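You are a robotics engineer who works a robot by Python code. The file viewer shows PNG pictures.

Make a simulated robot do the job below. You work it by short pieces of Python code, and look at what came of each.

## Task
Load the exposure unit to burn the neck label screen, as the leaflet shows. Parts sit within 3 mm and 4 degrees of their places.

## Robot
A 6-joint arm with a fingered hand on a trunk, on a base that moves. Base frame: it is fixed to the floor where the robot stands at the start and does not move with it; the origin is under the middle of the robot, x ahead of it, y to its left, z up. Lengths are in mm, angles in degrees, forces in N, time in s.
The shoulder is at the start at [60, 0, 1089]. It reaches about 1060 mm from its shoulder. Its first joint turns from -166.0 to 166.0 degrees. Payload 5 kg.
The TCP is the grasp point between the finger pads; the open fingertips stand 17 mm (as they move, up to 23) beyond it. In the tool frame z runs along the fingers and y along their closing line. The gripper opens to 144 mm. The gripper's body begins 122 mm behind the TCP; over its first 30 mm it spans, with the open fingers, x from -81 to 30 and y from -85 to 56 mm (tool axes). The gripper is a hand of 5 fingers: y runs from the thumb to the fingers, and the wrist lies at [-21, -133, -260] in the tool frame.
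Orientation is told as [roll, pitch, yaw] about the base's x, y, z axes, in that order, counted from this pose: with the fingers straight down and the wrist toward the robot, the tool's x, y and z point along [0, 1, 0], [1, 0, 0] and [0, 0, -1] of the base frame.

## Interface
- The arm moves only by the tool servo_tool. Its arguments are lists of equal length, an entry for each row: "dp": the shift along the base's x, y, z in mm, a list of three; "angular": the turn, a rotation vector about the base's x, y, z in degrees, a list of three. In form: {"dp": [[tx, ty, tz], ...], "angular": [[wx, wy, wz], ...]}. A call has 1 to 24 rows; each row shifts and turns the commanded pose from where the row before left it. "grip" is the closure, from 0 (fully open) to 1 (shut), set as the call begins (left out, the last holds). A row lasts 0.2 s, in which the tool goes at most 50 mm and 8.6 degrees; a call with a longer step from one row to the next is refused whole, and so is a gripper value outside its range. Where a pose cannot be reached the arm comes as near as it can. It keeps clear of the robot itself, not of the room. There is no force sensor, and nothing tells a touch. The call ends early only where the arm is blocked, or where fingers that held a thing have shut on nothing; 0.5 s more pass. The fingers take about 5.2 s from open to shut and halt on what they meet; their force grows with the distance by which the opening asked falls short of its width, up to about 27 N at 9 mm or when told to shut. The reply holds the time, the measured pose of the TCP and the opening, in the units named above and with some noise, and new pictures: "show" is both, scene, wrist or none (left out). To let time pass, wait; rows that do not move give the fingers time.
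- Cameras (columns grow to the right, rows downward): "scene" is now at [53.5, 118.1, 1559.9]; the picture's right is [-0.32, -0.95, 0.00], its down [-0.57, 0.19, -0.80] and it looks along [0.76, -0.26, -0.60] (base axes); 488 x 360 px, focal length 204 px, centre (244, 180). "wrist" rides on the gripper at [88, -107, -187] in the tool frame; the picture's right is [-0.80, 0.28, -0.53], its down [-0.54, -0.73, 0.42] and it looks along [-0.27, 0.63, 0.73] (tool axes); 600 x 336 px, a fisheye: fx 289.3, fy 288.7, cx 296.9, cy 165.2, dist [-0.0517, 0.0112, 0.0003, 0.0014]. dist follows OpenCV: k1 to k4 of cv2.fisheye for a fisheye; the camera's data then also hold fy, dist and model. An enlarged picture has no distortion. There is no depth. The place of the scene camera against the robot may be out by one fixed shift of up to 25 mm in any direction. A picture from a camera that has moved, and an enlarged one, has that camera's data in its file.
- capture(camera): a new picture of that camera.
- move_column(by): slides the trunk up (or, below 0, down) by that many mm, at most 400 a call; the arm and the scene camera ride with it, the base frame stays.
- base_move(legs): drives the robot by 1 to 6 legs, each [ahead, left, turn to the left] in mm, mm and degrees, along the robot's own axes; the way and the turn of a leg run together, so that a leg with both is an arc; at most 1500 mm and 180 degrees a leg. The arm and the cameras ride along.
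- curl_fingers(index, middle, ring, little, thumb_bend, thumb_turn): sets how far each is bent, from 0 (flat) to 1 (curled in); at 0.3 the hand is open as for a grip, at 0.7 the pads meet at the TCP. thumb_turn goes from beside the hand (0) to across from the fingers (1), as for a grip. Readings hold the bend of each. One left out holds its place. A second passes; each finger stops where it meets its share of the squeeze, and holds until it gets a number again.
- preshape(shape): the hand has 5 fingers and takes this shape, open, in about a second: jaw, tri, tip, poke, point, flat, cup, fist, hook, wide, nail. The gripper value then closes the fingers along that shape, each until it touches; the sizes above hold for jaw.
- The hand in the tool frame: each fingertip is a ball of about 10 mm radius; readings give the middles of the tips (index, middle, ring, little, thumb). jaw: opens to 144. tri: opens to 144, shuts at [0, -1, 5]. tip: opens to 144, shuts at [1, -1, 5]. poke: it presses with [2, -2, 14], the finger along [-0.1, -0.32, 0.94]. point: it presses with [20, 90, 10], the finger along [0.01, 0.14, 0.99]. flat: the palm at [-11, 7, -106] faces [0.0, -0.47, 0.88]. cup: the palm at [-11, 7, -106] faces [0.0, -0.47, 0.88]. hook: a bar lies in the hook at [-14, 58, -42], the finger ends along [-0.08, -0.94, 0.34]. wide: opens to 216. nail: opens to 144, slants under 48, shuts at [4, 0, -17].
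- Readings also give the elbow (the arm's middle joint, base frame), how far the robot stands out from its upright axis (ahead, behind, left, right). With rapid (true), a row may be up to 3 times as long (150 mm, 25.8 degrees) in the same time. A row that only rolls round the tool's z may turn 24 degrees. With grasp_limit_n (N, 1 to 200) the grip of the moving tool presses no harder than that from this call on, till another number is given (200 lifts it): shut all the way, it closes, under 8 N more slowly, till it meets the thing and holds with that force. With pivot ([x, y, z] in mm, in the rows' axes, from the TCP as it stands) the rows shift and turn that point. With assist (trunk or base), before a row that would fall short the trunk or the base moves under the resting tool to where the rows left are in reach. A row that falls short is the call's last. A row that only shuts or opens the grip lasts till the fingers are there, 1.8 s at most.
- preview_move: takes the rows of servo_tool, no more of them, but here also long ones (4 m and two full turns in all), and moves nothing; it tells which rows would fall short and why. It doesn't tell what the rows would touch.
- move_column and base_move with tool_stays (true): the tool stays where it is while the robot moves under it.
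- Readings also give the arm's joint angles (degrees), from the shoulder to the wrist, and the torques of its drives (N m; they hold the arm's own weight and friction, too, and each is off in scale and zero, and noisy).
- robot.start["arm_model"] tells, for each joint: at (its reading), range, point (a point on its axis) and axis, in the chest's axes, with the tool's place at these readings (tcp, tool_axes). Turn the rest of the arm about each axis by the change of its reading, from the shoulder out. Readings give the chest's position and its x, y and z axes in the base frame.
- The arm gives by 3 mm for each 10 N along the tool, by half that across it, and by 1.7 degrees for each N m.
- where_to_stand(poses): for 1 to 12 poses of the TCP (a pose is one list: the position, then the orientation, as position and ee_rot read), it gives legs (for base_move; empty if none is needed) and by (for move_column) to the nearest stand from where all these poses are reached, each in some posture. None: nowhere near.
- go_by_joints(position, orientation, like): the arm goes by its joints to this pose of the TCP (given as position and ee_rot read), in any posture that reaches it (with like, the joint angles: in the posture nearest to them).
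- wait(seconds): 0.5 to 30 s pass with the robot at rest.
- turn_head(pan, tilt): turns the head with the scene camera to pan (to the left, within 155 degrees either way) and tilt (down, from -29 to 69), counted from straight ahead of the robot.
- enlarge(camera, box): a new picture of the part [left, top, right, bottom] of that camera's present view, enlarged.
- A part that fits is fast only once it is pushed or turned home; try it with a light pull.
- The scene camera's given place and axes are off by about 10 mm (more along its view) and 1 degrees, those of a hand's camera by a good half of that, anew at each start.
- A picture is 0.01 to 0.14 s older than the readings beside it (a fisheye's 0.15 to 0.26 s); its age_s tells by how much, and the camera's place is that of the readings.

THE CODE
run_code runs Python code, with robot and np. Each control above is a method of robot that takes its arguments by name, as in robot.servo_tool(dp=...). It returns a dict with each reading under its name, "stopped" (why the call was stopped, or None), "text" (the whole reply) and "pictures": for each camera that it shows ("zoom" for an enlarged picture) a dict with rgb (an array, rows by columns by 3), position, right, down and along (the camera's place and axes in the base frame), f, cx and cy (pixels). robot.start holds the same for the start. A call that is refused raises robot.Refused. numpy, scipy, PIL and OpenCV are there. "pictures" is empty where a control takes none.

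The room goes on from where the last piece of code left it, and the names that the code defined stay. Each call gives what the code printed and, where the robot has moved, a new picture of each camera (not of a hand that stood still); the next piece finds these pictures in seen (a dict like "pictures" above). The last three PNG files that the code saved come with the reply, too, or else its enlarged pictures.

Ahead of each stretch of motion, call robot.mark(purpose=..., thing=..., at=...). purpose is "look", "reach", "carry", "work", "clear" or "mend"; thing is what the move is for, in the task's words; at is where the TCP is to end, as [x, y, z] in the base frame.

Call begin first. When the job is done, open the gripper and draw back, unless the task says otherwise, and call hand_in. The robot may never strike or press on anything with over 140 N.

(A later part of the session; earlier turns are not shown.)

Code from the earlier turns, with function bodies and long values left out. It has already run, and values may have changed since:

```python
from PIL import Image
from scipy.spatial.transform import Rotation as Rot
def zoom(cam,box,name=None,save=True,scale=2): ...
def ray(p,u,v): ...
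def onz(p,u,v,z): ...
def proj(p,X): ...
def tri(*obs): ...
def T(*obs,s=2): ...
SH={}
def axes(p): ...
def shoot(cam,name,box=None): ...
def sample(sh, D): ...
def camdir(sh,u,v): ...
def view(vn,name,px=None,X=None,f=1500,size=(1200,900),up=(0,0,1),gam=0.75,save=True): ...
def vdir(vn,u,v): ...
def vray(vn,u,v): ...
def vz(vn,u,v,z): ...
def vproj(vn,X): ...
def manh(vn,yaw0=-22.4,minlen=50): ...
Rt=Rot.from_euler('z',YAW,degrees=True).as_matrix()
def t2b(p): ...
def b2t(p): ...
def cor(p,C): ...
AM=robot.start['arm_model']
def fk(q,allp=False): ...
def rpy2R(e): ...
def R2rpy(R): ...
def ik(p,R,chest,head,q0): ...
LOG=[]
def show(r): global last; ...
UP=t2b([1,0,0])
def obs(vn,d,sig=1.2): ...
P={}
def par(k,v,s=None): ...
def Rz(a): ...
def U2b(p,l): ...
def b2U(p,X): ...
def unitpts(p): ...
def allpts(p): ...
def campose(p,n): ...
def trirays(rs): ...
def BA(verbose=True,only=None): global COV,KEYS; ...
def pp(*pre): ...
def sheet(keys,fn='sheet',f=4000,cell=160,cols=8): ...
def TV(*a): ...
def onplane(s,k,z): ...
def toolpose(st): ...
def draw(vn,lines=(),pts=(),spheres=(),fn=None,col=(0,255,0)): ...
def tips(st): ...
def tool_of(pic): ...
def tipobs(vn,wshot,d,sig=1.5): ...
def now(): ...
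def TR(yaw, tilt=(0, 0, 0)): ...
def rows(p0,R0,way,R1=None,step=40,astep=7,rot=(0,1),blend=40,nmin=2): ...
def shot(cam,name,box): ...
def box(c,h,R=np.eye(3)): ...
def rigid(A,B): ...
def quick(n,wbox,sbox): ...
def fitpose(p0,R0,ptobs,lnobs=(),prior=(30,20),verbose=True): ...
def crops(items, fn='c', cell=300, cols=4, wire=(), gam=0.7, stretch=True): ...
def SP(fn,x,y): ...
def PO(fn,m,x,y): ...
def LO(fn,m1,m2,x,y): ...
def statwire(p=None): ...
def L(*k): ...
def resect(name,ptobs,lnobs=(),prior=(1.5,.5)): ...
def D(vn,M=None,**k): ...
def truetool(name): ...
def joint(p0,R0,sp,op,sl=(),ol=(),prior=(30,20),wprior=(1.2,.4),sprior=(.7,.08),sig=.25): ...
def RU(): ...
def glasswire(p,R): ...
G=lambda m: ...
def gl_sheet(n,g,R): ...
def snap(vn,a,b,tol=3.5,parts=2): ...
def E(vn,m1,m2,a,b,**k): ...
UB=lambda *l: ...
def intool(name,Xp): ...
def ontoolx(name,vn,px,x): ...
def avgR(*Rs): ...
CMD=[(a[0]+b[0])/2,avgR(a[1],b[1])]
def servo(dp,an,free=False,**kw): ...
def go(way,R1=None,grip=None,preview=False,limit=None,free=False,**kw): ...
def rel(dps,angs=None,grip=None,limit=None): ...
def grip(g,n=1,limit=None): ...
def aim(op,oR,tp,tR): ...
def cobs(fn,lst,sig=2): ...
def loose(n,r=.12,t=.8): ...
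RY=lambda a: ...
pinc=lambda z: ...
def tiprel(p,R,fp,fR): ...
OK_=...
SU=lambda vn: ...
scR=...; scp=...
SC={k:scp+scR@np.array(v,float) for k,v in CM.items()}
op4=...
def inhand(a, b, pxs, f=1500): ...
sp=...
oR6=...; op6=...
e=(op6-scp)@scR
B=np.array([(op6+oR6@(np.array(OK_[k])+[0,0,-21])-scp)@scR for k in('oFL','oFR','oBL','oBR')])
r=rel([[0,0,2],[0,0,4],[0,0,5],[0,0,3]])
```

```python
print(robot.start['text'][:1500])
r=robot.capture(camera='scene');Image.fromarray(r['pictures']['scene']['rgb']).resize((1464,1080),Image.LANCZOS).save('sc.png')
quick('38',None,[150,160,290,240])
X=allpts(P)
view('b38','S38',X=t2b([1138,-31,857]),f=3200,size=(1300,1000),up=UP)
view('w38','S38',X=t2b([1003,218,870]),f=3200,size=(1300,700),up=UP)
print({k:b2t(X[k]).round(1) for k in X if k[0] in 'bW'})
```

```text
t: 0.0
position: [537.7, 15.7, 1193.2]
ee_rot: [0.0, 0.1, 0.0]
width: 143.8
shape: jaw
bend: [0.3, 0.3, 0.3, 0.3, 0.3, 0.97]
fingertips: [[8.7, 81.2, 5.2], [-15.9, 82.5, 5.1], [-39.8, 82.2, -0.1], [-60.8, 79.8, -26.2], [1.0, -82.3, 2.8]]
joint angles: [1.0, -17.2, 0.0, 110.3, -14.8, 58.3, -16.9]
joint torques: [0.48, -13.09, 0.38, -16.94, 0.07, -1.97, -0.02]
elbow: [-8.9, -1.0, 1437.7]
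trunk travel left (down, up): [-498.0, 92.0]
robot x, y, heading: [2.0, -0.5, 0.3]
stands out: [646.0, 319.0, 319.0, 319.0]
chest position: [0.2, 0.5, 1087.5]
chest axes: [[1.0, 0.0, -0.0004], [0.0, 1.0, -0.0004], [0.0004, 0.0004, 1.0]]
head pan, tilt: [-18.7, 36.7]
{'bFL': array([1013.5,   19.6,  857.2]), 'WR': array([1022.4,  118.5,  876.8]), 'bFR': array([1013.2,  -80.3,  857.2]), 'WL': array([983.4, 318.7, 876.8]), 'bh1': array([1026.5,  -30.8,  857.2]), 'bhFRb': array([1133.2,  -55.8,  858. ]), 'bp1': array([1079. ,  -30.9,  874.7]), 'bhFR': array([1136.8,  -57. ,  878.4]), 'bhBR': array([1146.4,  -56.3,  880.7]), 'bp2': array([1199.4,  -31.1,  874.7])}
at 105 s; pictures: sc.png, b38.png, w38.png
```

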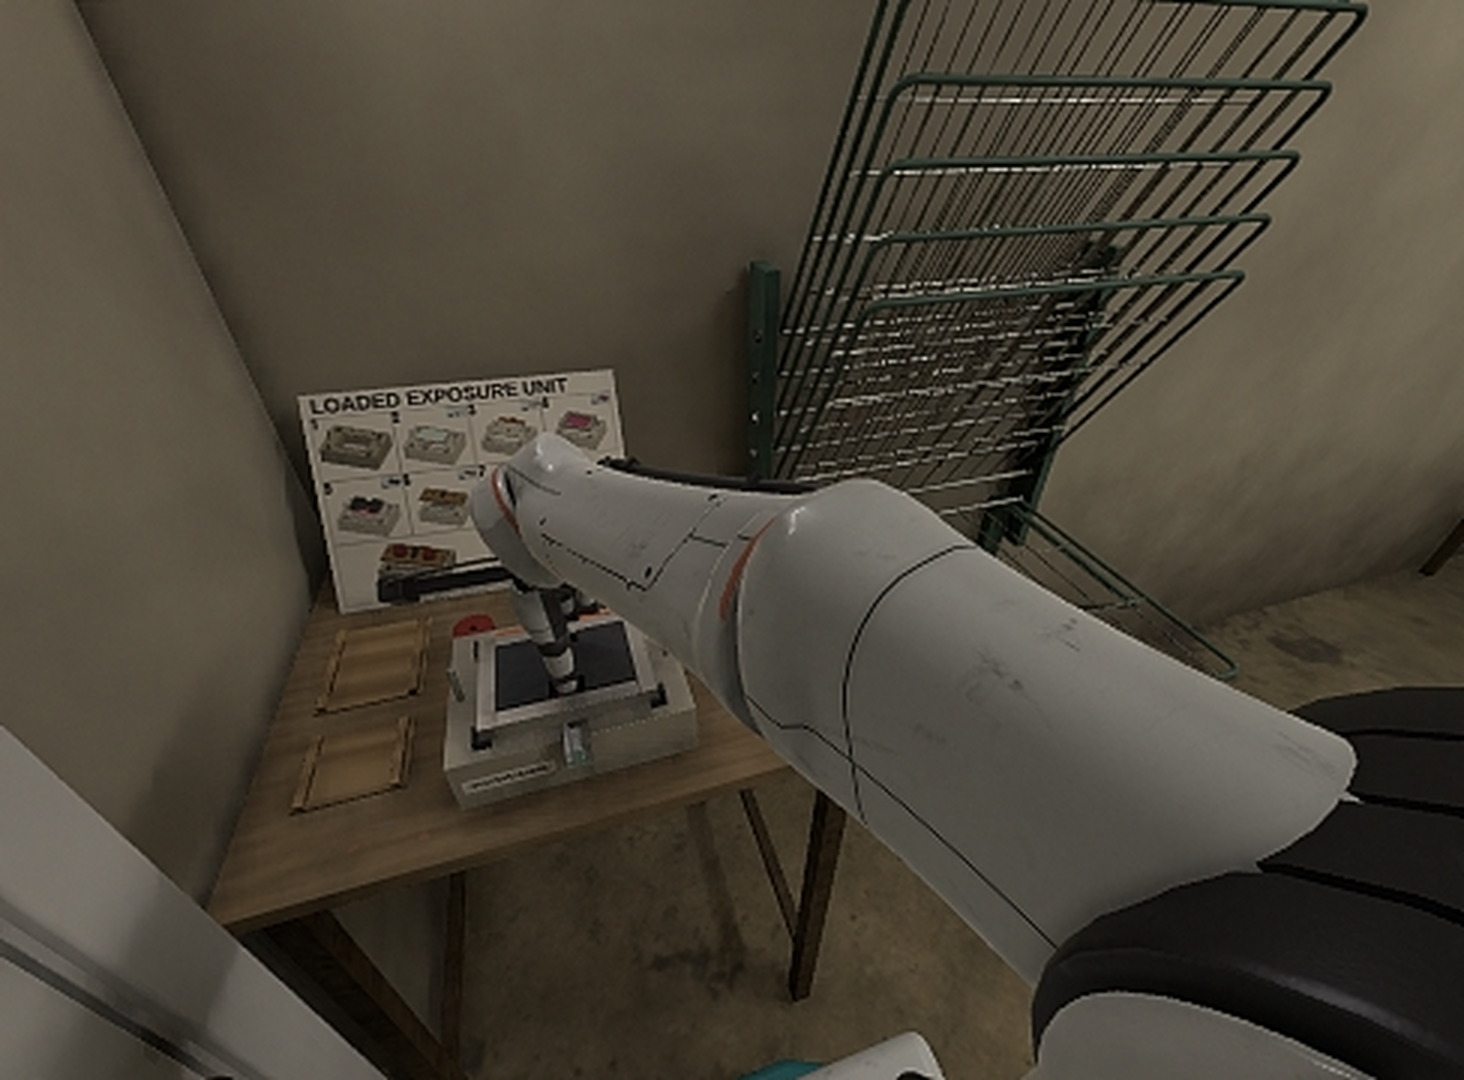

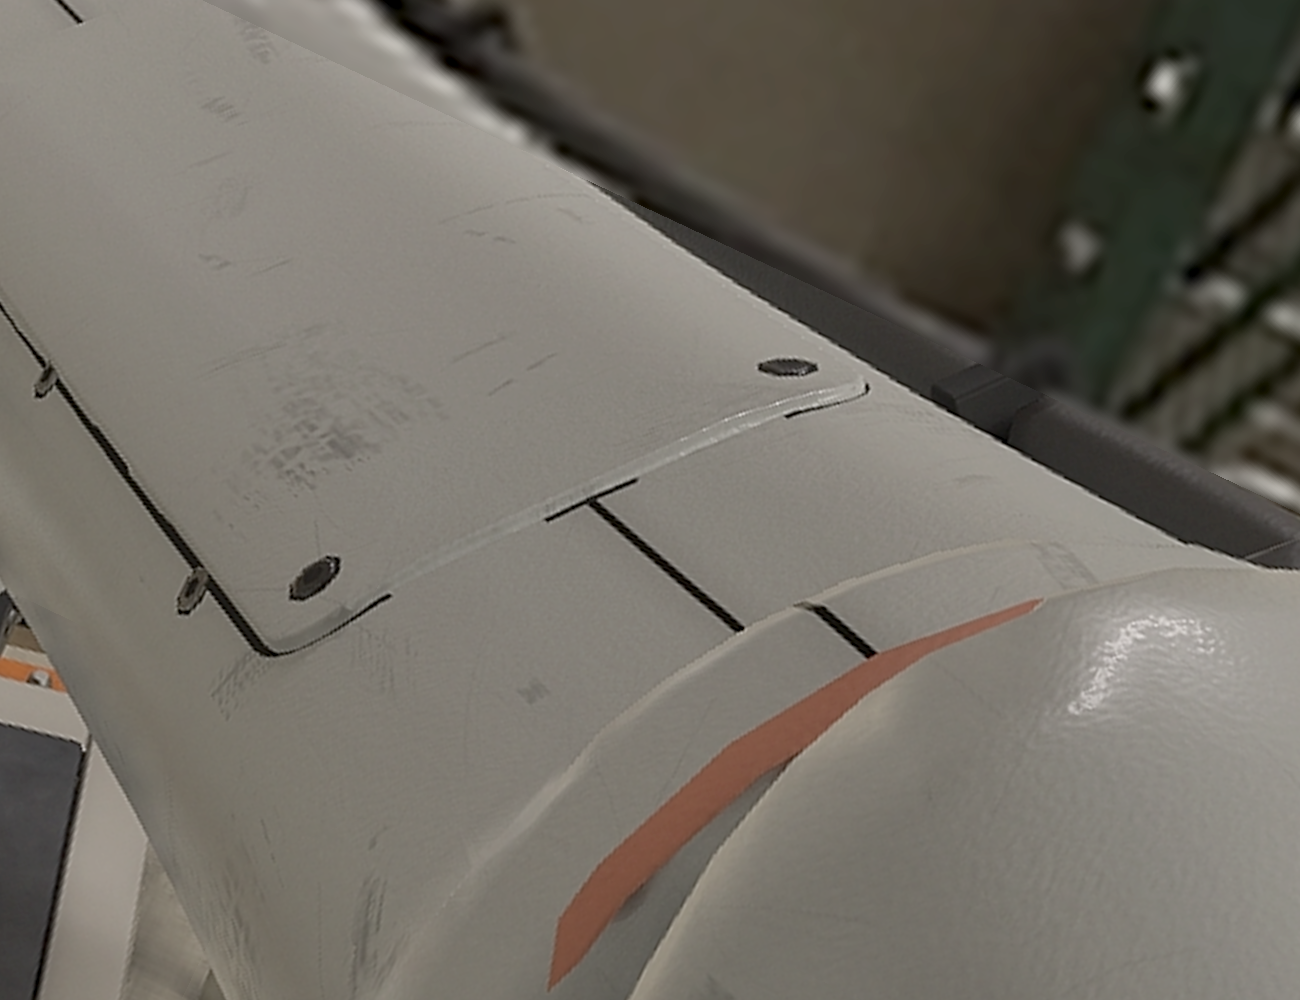

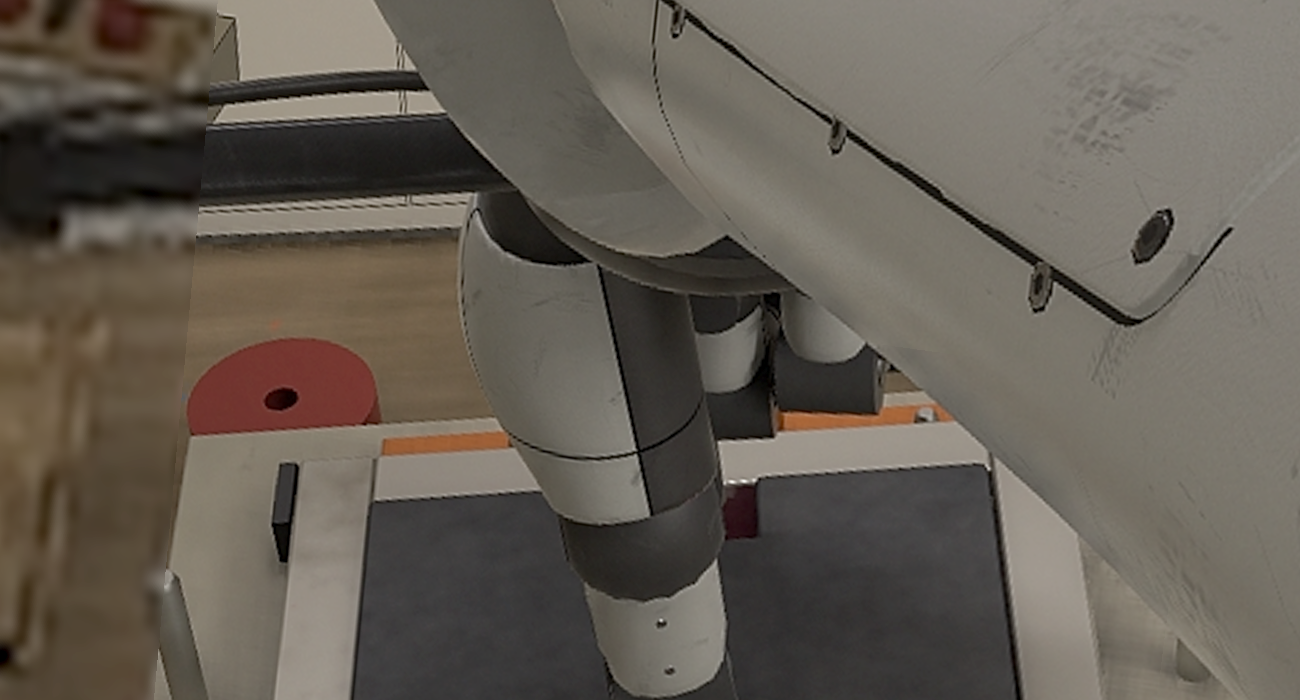

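```python
print({k:(b2t(s['o']).round(0).tolist()) for k,s in SH.items()})
print(SH['S38'].keys())
import itertools
it=[(n,t2b([1138,-31,857]),1200,'') for n in SH if n[0]=='S'][:16]
crops(it,cell=340,cols=4)
```

```text
{'S0': [14.0, 121.0, 1562.0], 'W0': [364.0, 252.0, 1381.0], 'S1': [401.0, 172.0, 1561.0], 'W1': [777.0, 169.0, 1381.0], 'W2': [636.0, 332.0, 1131.0], 'S2': [401.0, 173.0, 1441.0], 'W3': [641.0, 333.0, 1072.0], 'S3': [401.0, 173.0, 1441.0], 'W4': [640.0, 332.0, 1092.0], 'S4': [401.0, 173.0, 1441.0], 'W5': [619.0, 97.0, 1131.0], 'S5': [401.0, 172.0, 1441.0], 'W6': [614.0, 91.0, 1119.0], 'S6': [401.0, 172.0, 1441.0], 'W7': [619.0, 91.0, 1112.0], 'S7': [400.0, 172.0, 1441.0], 'W8': [617.0, 92.0, 1110.0], 'S8': [400.0, 172.0, 1441.0], 'W9': [617.0, 94.0, 1111.0], 'S9': [400.0, 172.0, 1441.0], 'W10': [617.0, 94.0, 1107.0], 'S10': [401.0, 172.0, 1441.0], 'W11': [942.0, 518.0, 1098.0], 'S11': [402.0, 173.0, 1441.0], 'W12': [941.0, 518.0, 1068.0], 'W13': [787.0, 279.0, 1140.0], 'S13': [401.0, 172.0, 1441.0], 'W14': [790.0, 289.0, 1133.0], 'S14': [401.0, 172.0, 1441.0], 'W15': [789.0, 291.0, 1119.0], 'S15': [401.0, 172.0, 1441.0], 'W16': [791.0, 291.0, 1122.0], 'S16': [401.0, 172.0, 1441.0], 'W17': [632.0, 75.0, 1093.0], 'S17': [325.0, 171.0, 1441.0], 'W18': [634.0, 77.0, 1052.0], 'S18': [325.0, 171.0, 1441.0], 'W19': [624.0, 77.0, 1075.0], 'S19': [324.0, 171.0, 1442.0], 'W20': [694.0, 47.0, 1098.0], 'S20': [325.0, 171.0, 1441.0], 'W21': [690.0, 51.0, 1064.0], 'S21': [323.0, 171.0, 1442.0], 'W22': [721.0, 52.0, 1089.0], 'S22': [324.0, 171.0, 1441.0], 'W23': [719.0, 58.0, 1059.0], 'W24': [716.0, 59.0, 1059.0], 'S24': [325.0, 171.0, 1441.0], 'W25': [717.0, 57.0, 1073.0], 'S25': [324.0, 171.0, 1442.0], 'W26': [714.0, 276.0, 1150.0], 'S26': [325.0, 172.0, 1442.0], 'W27':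 [712.0, 273.0, 1133.0], 'S27': [325.0, 172.0, 1442.0], 'W28': [713.0, 272.0, 1131.0], 'S28': [325.0, 171.0, 1441.0], 'W29': [721.0, 274.0, 1197.0], 'S29': [325.0, 172.0, 1442.0], 'W30': [845.0, 39.0, 1087.0], 'S30': [325.0, 171.0, 1441.0], 'W31': [845.0, 44.0, 1057.0], 'W32': [845.0, 43.0, 1071.0], 'S32': [325.0, 171.0, 1441.0], 'W33': [716.0, 293.0, 1153.0], 'S33': [325.0, 172.0, 1442.0], 'W34': [715.0, 293.0, 1146.0], 'S34': [325.0, 172.0, 1442.0], 'W35': [713.0, 293.0, 1144.0], 'S35': [324.0, 172.0, 1442.0], 'W36': [716.0, 290.0, 1131.0], 'S36': [325.0, 171.0, 1441.0], 'W37': [717.0, 291.0, 1144.0], 'S37': [325.0, 172.0, 1441.0], 'S38': [325.0, 172.0, 1441.0]}
dict_keys(['cam', 'full', 'tiles', 'R0', 'o0', 'read', 'R', 'o', 'st'])
at 105 s; pictures: c.png
```

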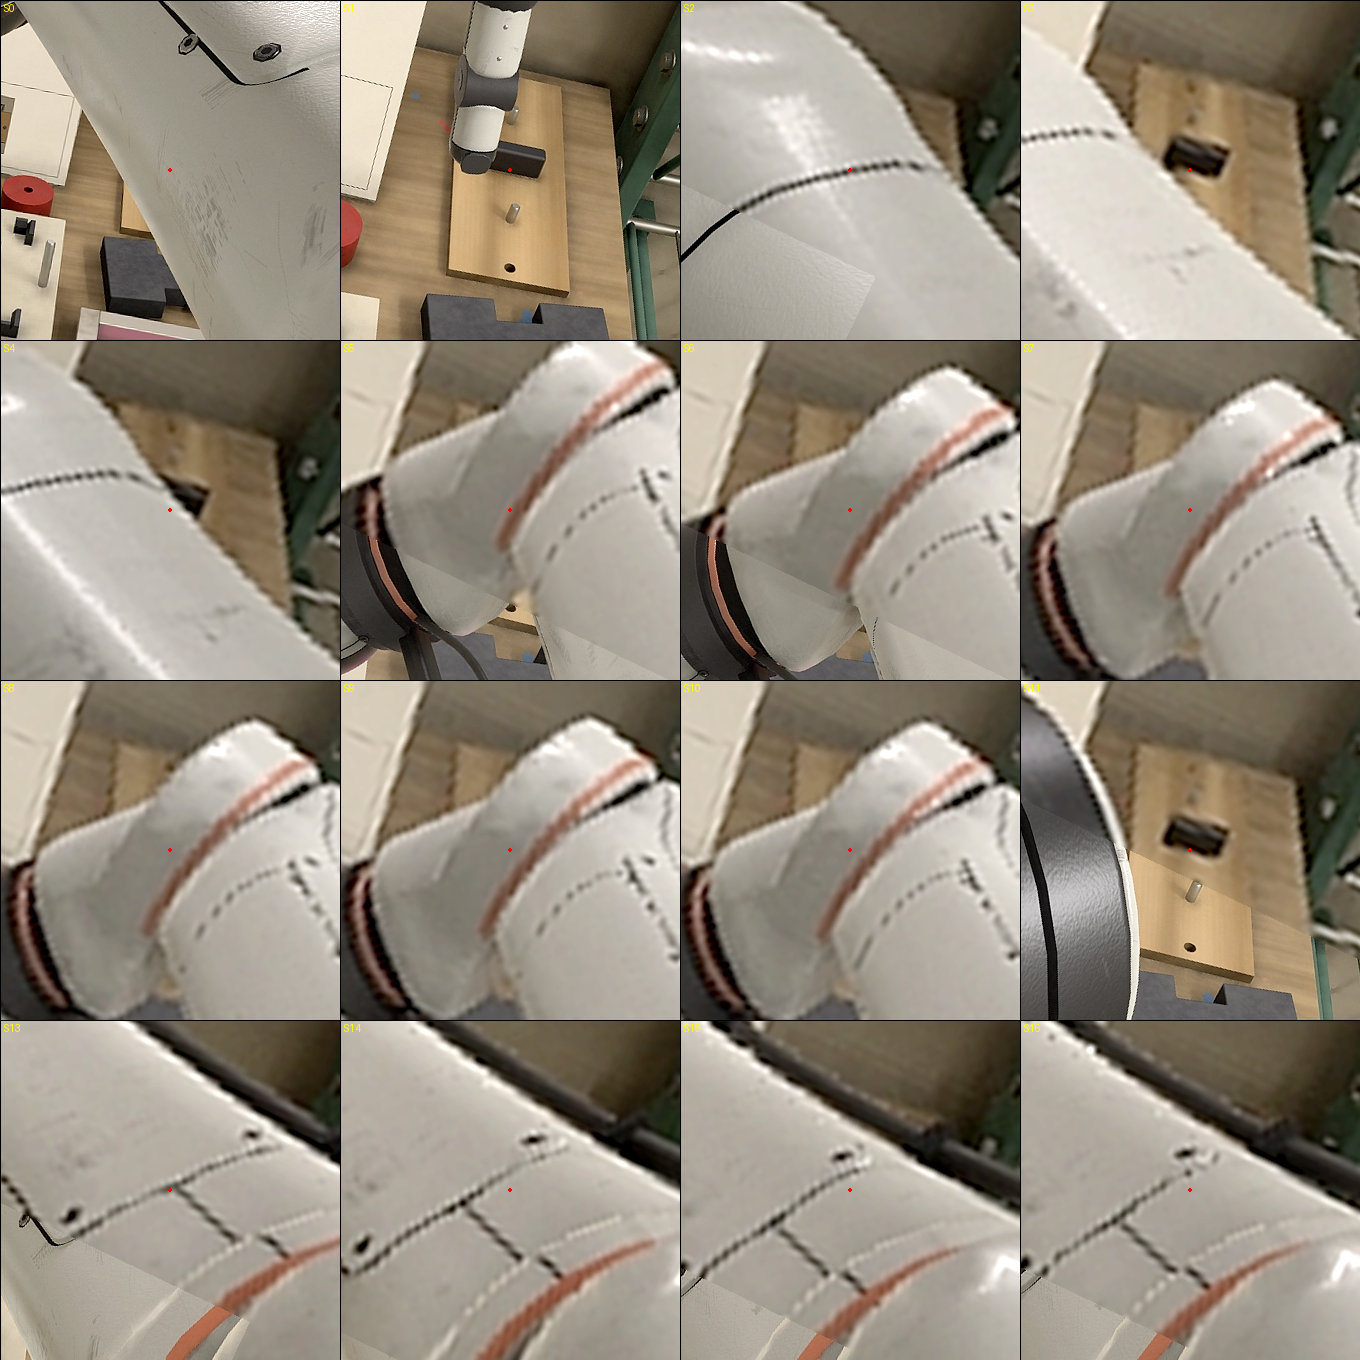

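```python
Bc=t2b([1138.6,-31,857.2])
crops([('S1',Bc,2400,''),('W1',Bc,1500,''),('W30',Bc,800,''),('W31',Bc,800,''),],cell=650,cols=2)
ch=np.array(LOG[-1]['chest position']);q=LOG[-1]['joint angles']
for p,yaw in [((820,204,1005),0),((1138.6,-31,925),0),((1138.6,-31,876),0),((1138.6,-31,900),0),((1000,-31,1000),10),((900,20,1010),45),((822.5,204.5,1010),90),((822.5,204.5,970),90)]:
    q,e,el=ik(t2b(p),TR(yaw),ch,-21.1,q);print(p,yaw,q.round(0),round(e,2))
q=LOG[-1]['joint angles']
for p,yaw in [((1138.6,-31,900),0),((1000,-31,1000),-10),((900,20,1010),-45),((822.5,204.5,1010),-90),((822.5,204.5,970),-90)]:
    q,e,el=ik(t2b(p),TR(yaw),ch,-21.1,q);print(p,yaw,q.round(0),round(e,2))
print(AM['range'])
```

```text
(820, 204, 1005) 0 [-18. -11.   0. 115. -29.  49.  14.] 0.0
(1138.6, -31, 925) 0 [ 10.  44.   0.  53.  -6.  55. -28.] 0.0
(1138.6, -31, 876) 0 [ 10.  45.   0.  58.  -3.  47. -27.] 0.0
(1138.6, -31, 900) 0 [ 10.  44.   0.  56.  -5.  51. -27.] 0.0
(1000, -31, 1000) 10 [ 15.  19.   0.  81.   5.  55. -48.] 0.0
(900, 20, 1010) 45 [ 18.  11.   0.  90.  15.  76. -95.] 0.0
(822.5, 204.5, 1010) 90 [  -0.   11.    0.   90.    8.   97. -125.] 0.0
(822.5, 204.5, 970) 90 [  -0.   12.    0.   95.   11.   91. -126.] 0.0
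(1138.6, -31, 900) 0 [ 10.  44.   0.  56.  -5.  51. -27.] 0.0
(1000, -31, 1000) -10 [ 10.  16.   0.  85. -13.  49. -13.] 0.0
(900, 20, 1010) -45 [ -4.   2.   0. 100. -51.  66.  45.] 0.0
(822.5, 204.5, 1010) -90 [-30.  16.   0.  83. -75. 124.  77.] 0.0
(822.5, 204.5, 970) -90 [-30.  17.   0.  88. -71. 117.  84.] 0.0
[[-164.0, 164.0], [-84.0, 118.0], [0.0, 0.0], [2.0, 147.0], [-164.0, 164.0], [-164.0, 164.0], [-172.0, 172.0]]
at 105 s; pictures: c.png
```

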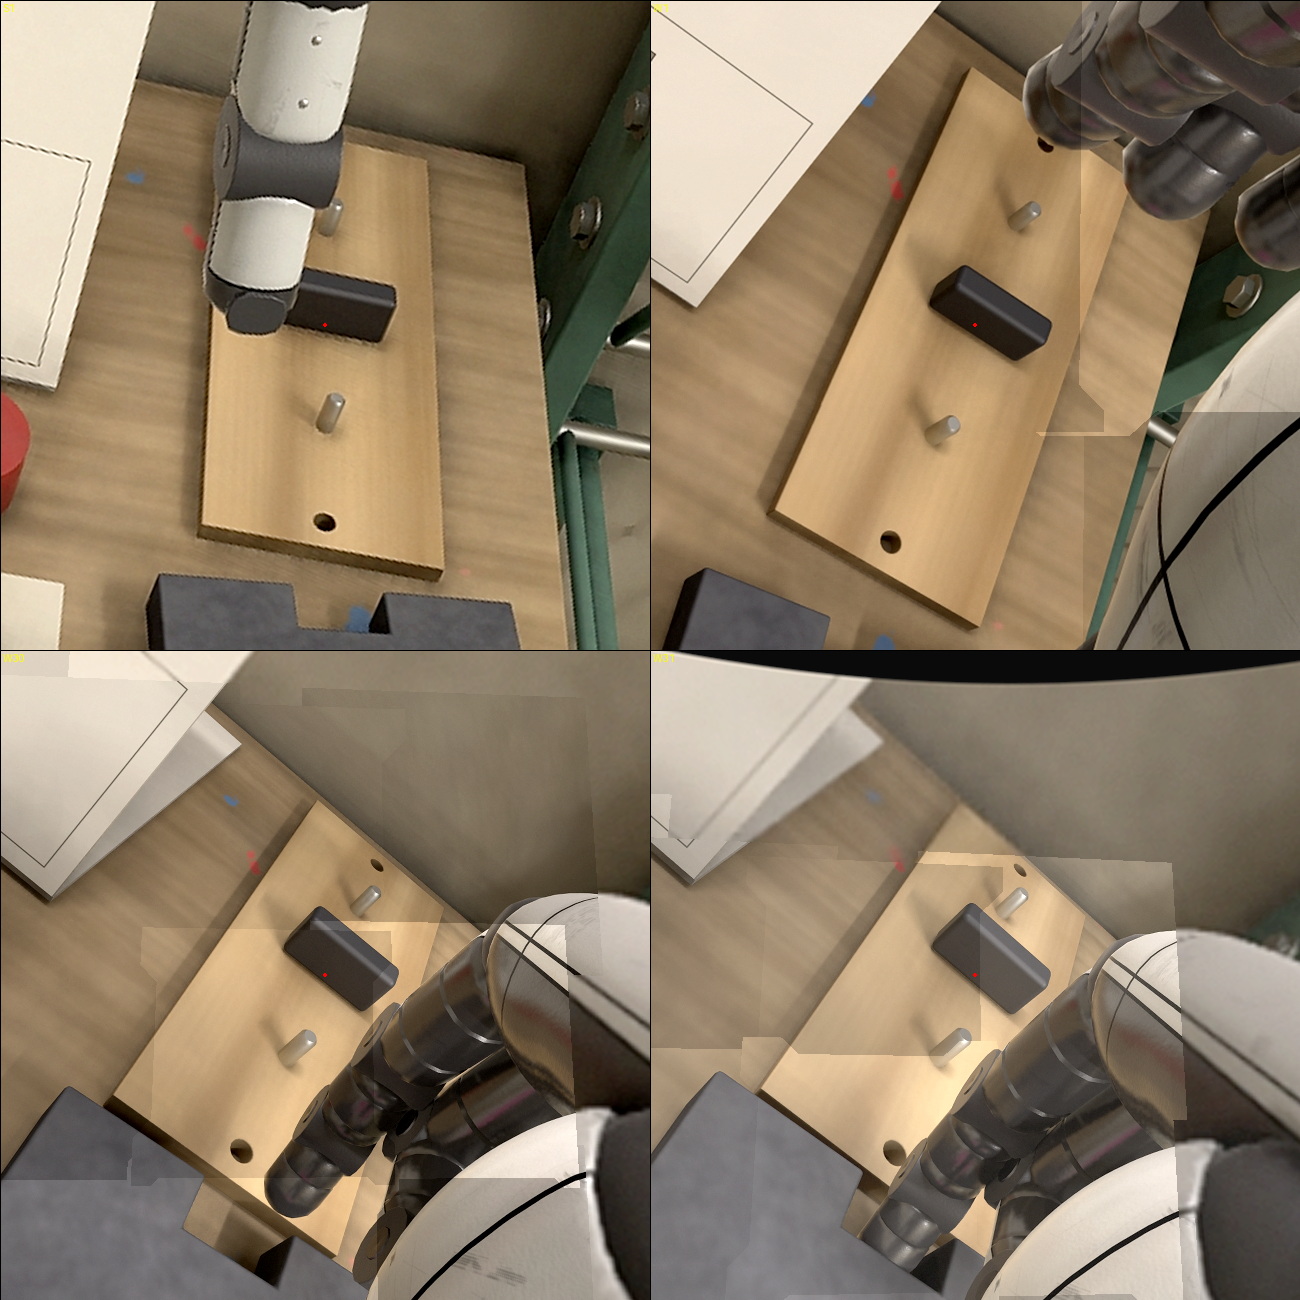

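```python
p=t2b([824,202,1005]);robot.mark(purpose='clear',thing='foam',at=p.tolist())
go([p],step=25)
show(robot.preshape(shape='tri'))
p=t2b([1138.6,-31,912]);robot.mark(purpose='reach',thing='board',at=t2b([1138.6,-31,877]).tolist())
go([t2b([1060,-20,1005]),t2b([1138.6,-31,965]),p],TR(0),grip=1-40/144,limit=200,step=28,blend=60)
quick('39',[110,20,420,336],None)
view('w39','W39',X=Bc,f=1100,size=(1300,1100),up=None)
```

```text
stop None t 106.3 pos [842.8, -110.7, 1004.9] tab [ 825.1  204.5 1004.9] rot [0.5, 0.3, -21.6] w 52.9 tip
  q [-17.3, -10.7, 0.0, 114.0, -28.2, 49.2, 13.3] tq [1.29, -15.25, 0.52, -16.83, -0.62, -1.83, -0.01] chest [274.1, -38.3, 968.8] base [272.9, -32.2, -21.1]
  tips [[0.0, 36.9, 6.4], [-12.2, -6.2, -68.3], [-35.3, -10.6, -78.4], [-51.3, -13.4, -90.8], [-0.4, -38.7, 5.2]] bend [0.55, 0.93, 0.95, 0.97, 0.56, 1.0]
  cmd [ 824.  202. 1005.] read-cmd [ 1.09  2.45 -0.1 ] cam-cmd [-1.18  0.1   1.01] rot [-0.14 -0.02 -0.15]
stop None t 107.2 pos [842.9, -111.1, 1004.7] tab [ 825.3  204.1 1004.7] rot [0.3, 0.3, -21.5] w 135.4 tri
  q [-17.3, -10.7, 0.0, 114.0, -28.2, 49.2, 13.1] tq [0.38, -15.79, 0.78, -17.11, -0.76, -2.01, 0.12] chest [274.1, -38.3, 968.9] base [272.9, -32.2, -21.1]
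  tips [[11.9, 80.1, 5.2], [-13.2, 78.2, 6.1], [-35.3, -10.6, -78.4], [-51.0, -12.2, -88.1], [-0.5, -82.6, 3.1]] bend [0.31, 0.32, 0.95, 0.96, 0.33, 0.97]
stop None t 111.8 pos [1049.6, -444.7, 912.2] tab [1139.5  -31.1  912.2] rot [-0.2, -0.1, -21.1] w 40.6 tri
  q [10.1, 43.9, 0.0, 54.6, -5.6, 52.4, -27.7] tq [0.15, -36.58, 0.25, -16.75, 0.41, -1.76, 0.1] chest [274.1, -39.4, 968.3] base [272.9, -32.2, -21.1]
  tips [[12.2, 30.1, 4.1], [-12.6, 29.4, 4.8], [-36.7, -10.1, -79.6], [-51.0, -12.2, -88.1], [0.3, -31.3, 3.2]] bend [0.59, 0.59, 0.95, 0.96, 0.59, 1.0]
  cmd [1138.6  -31.   912. ] read-cmd [ 0.9  -0.07  0.2 ] cam-cmd [-0.76 -1.49  1.45] rot [-0.24 -0.03  0.18]
at 112 s; pictures: scene, wrist, w39.png
```

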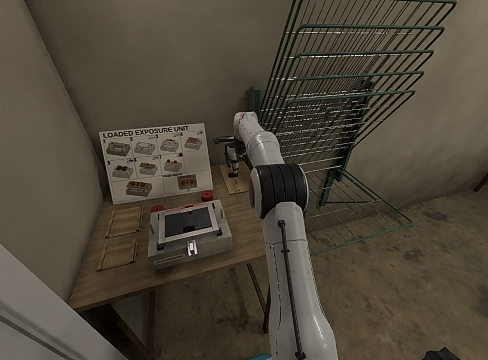

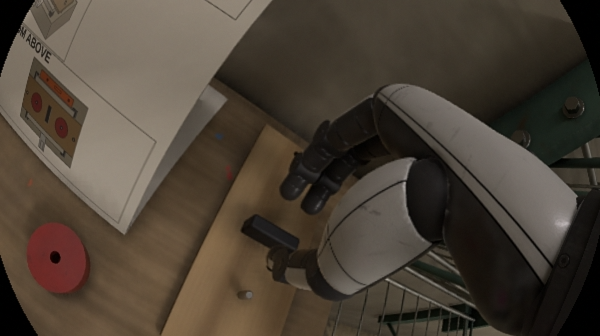

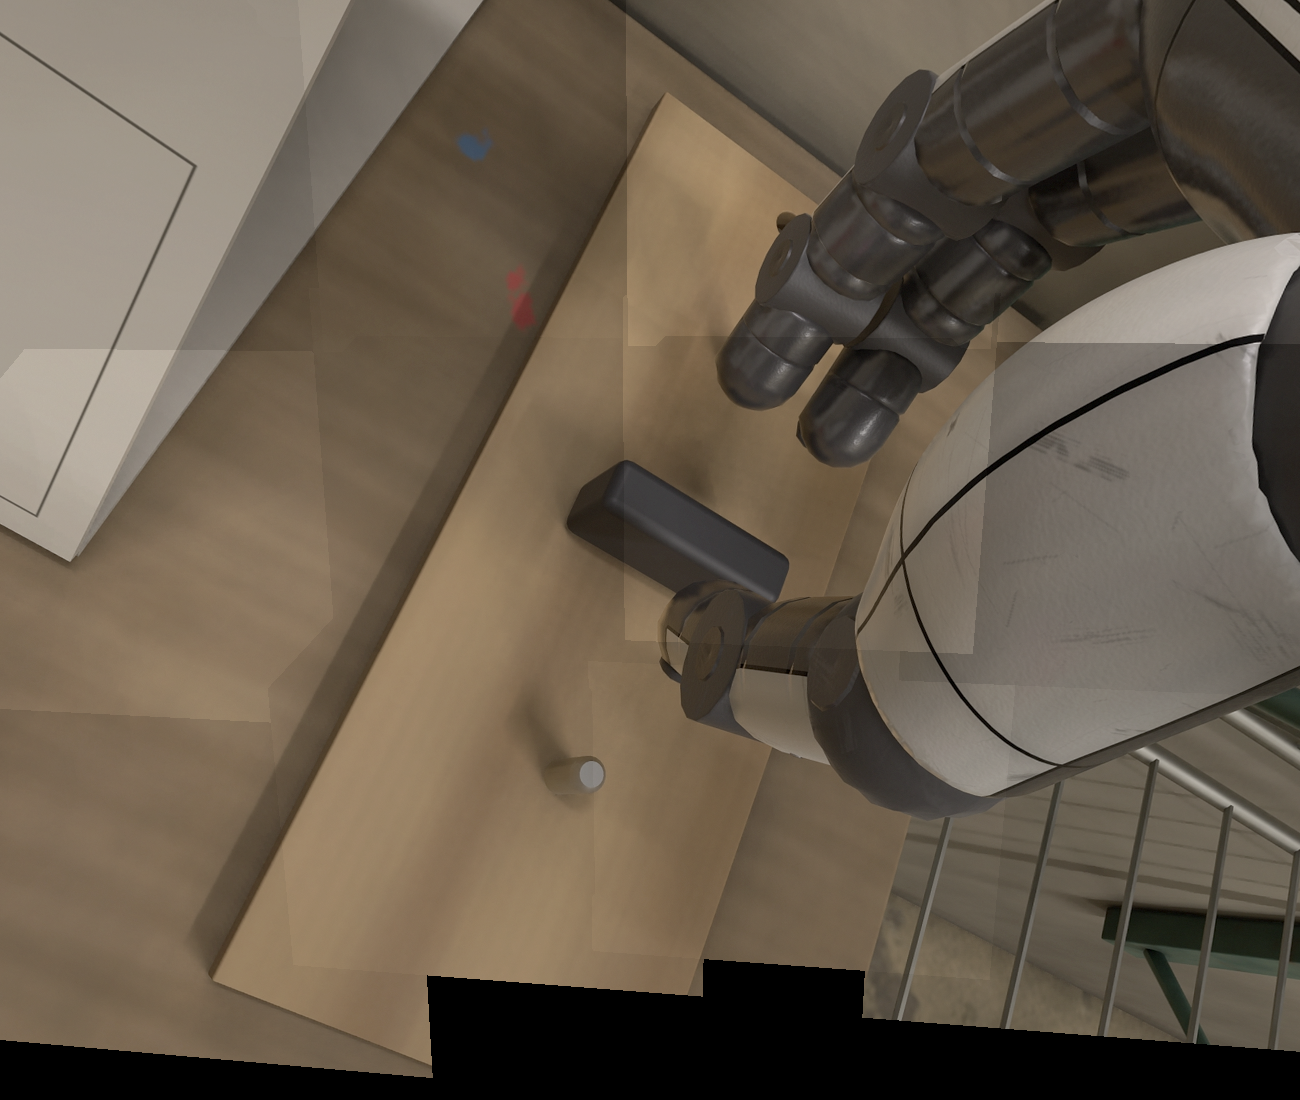

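```python
quick('39',None,[95,120,260,275])
shot('wrist','W39b',[0,20,140,336])
view('s39','S39',X=UB(0,0,10),f=2700,size=(1300,1000),up=UP)
view('sb39','S39',X=t2b([1090,30,857]),f=3600,size=(1300,1000),up=UP)
view('lf39','S39',X=t2b([1150,290,965]),f=2600,size=(1300,900),up=UP);
```

```text
at 112 s; pictures: s39.png, sb39.png, lf39.png
```

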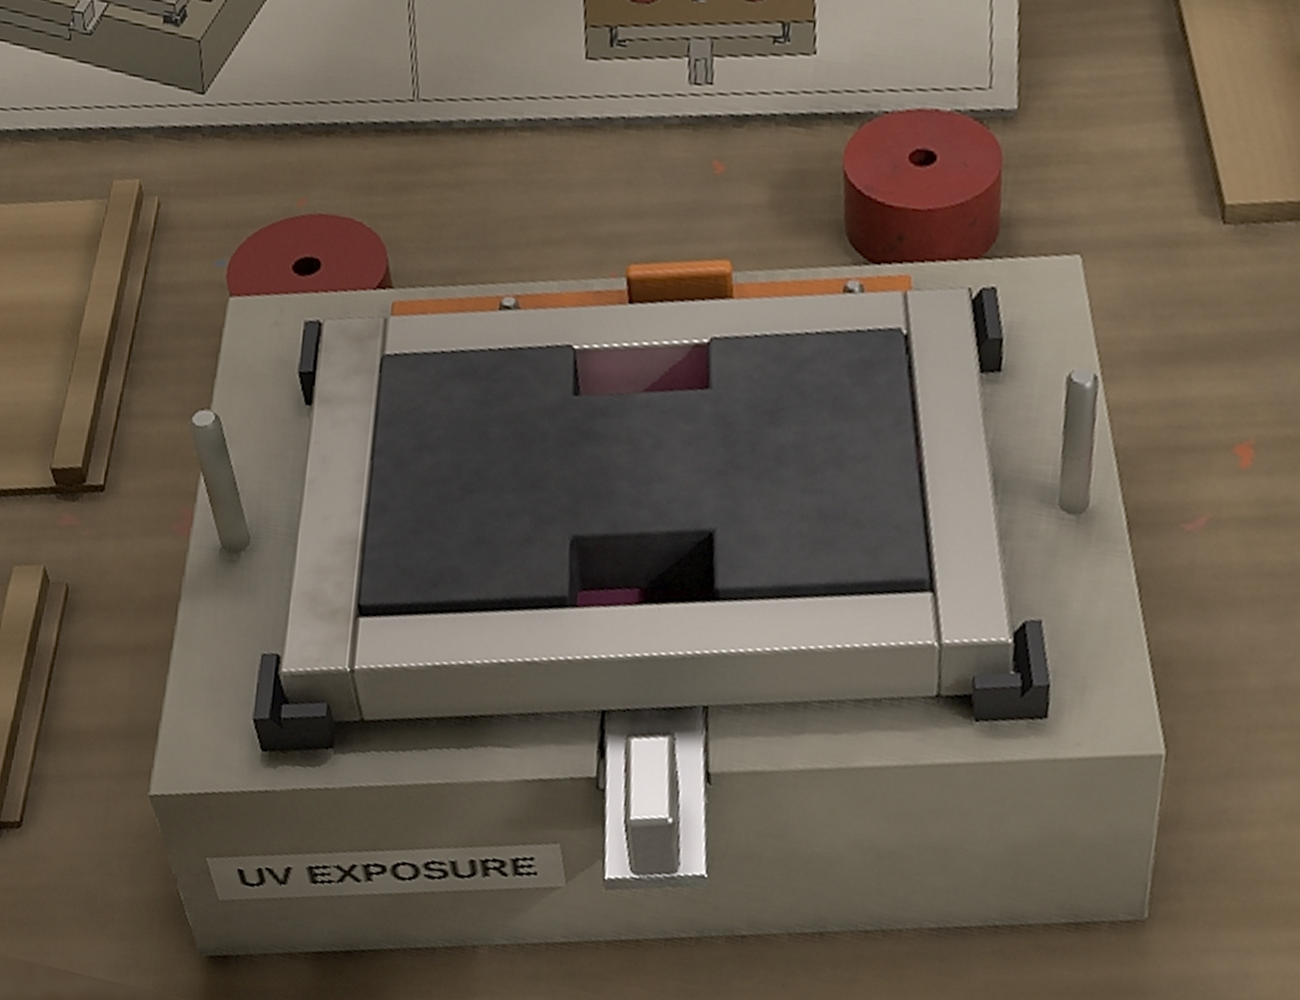

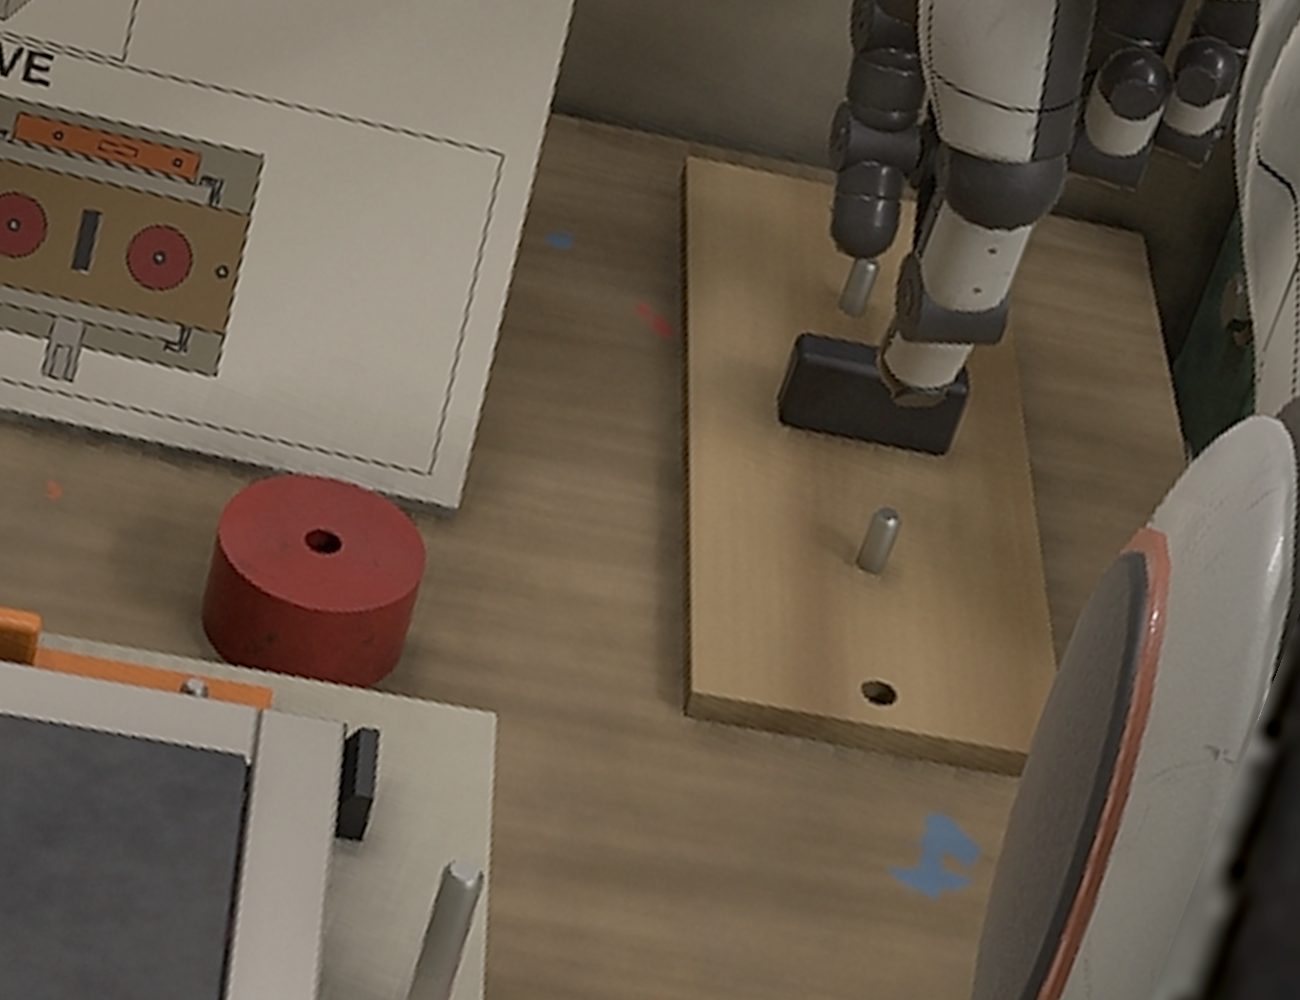

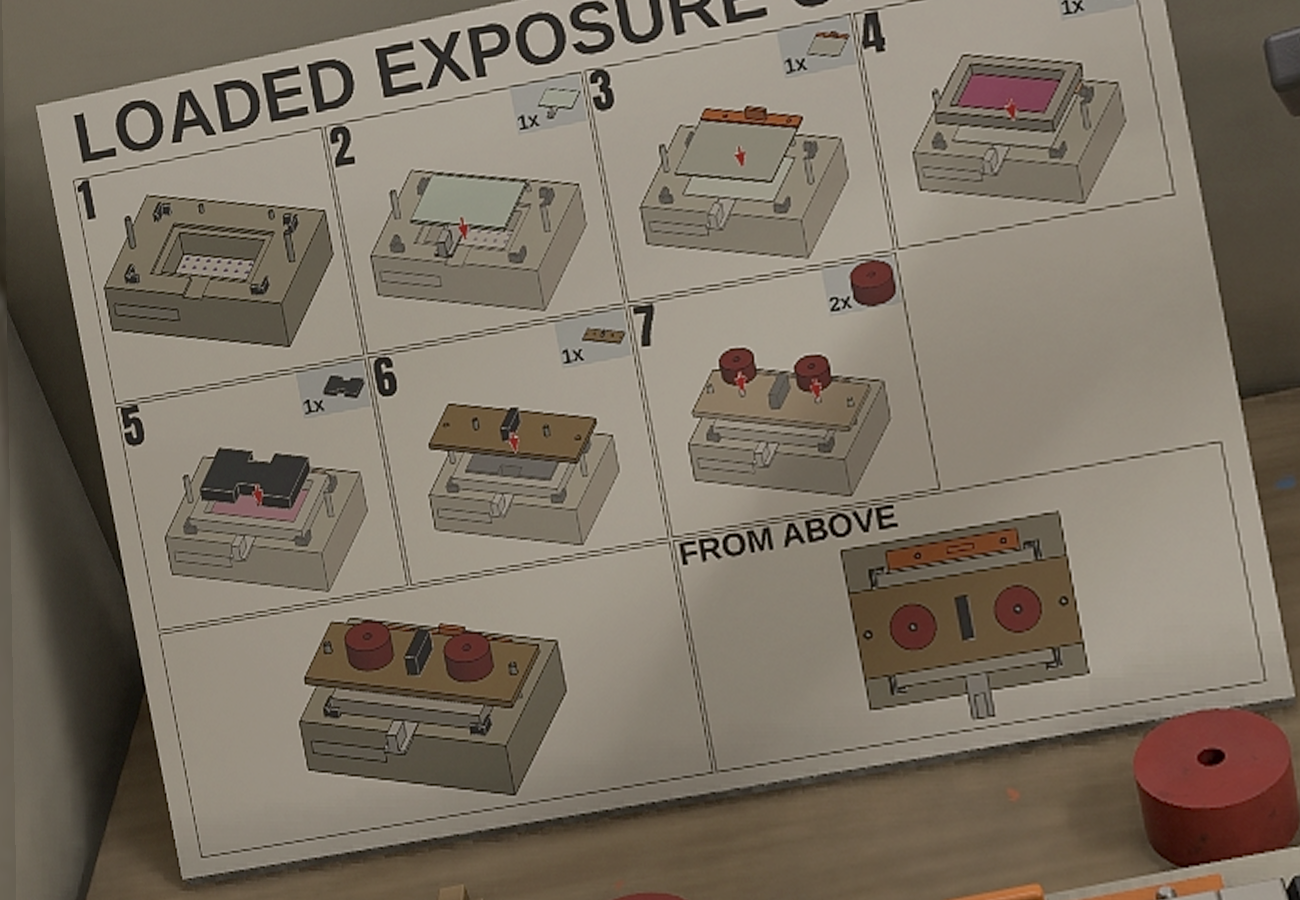

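```python
BM=dict(FL=(-125,50,0),BL=(125,50,0),FR=(-125,-50,0),BR=(125,-50,0),h1=(-112.2,0,0),h2=(112.2,0,0),p1=(-60,0,18),p2=(60,0,18),FLb=(-125,50,-8),BLb=(125,50,-8),FRb=(-125,-50,-8),BRb=(125,-50,-8))
sp=SU('s39')+D('s39',uBR=(1080,256),dowR=(1083,377),WL=(307,266),WR=(923,157.5))+D('sb39',lfR=(459,507))+D('w39',lfR=(73,561))
op=D('sb39',BM,FL=(690,692),BL=(688,156),h1=(879,692.5),p1=(888,514),p2=(868,263))+D('w39',BM,FL=(213,980),BL=(667,92),p1=(591,774))
ol=E('w39',BM['FR'],BM['BR'],(768,760),(704,955))+E('w39',BM['FL'],BM['BL'],(240,930),(500,420))
bp,bR=joint(Bc,Rt,sp,op,ol=ol,wprior=(1.2,.2),prior=(3,1))
tp,tR=truetool('W39');print('tool in board',(tp-bp)@bR,'true-cmd',b2t(tp-CMD[0]),Rot.from_matrix(Rt.T@tR@TR(0).T@Rt).as_rotvec(degrees=True))
print(tiprel(tp,tR,bp,bR))
def box(p,R,lo,hi):
    c=lambda x,y,z:p+R@np.array([x,y,z],float)
    L=[[c(lo[0],lo[1],z),c(hi[0],lo[1],z),c(hi[0],hi[1],z),c(lo[0],hi[1],z),c(lo[0],lo[1],z)] for z in (lo[2],hi[2])]
    return L+[[c(x,y,lo[2]),c(x,y,hi[2])] for x in (lo[0],hi[0]) for y in (lo[1],hi[1])]
def circ(p,R,c,r): return [p+R@(np.array(c,float)+[r*np.cos(t),r*np.sin(t),0]) for t in np.linspace(0,2*np.pi,48)]
def bwire(p,R): return box(p,R,(-125,-50,-8),(125,50,0))+box(p,R,(-7,-25,0),(7,25,24))+[circ(p,R,BM[k],4.5) for k in('h1','h2')]+[circ(p,R,BM[k],2.4) for k in('p1','p2')]
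T=np.array(LOG[-1]['fingertips'])@tR.T+tp
draw('w39',bwire(bp,bR),spheres=[(T[i],10) for i in (0,1,4)]);draw('sb39',bwire(bp,bR),spheres=[(T[i],10) for i in (0,1,4)]);
```

```text
S39 shift [-1.48 -0.44  0.25 -0.01 -0.02  0.07]
W39 shift [ 1.68  0.81 -0.4   0.11  0.03 -0.03]
pose [1138.94  -30.91  857.18] in unit [ 316.25 -235.66  -61.12] rpy [ 0.12 -0.03 -0.29] sd [0.37 0.2  0.4  0.26 0.1  0.07]
 res [0.3 0.1 0.6 0.4 0.6 0.3 0.4 0.1 0.4 0.3 0.6 0.2 0.3 0.2 0.4 0.3 0.6 0.2
 0.2 0.2] [0.  0.  0.1 0.1]
tool in board [ 0.47 -0.34 55.64] true-cmd [ 0.77 -0.36  0.82] [-0.17  0.08  0.04]
[[ 30.5  12.   51.4]
 [ 29.9 -12.8  50.8]
 [ -9.3 -36.7 135.4]
 [-11.3 -51.  144. ]
 [-30.8  -0.2  52.5]]
at 112 s; pictures: w39.png, sb39.png
```

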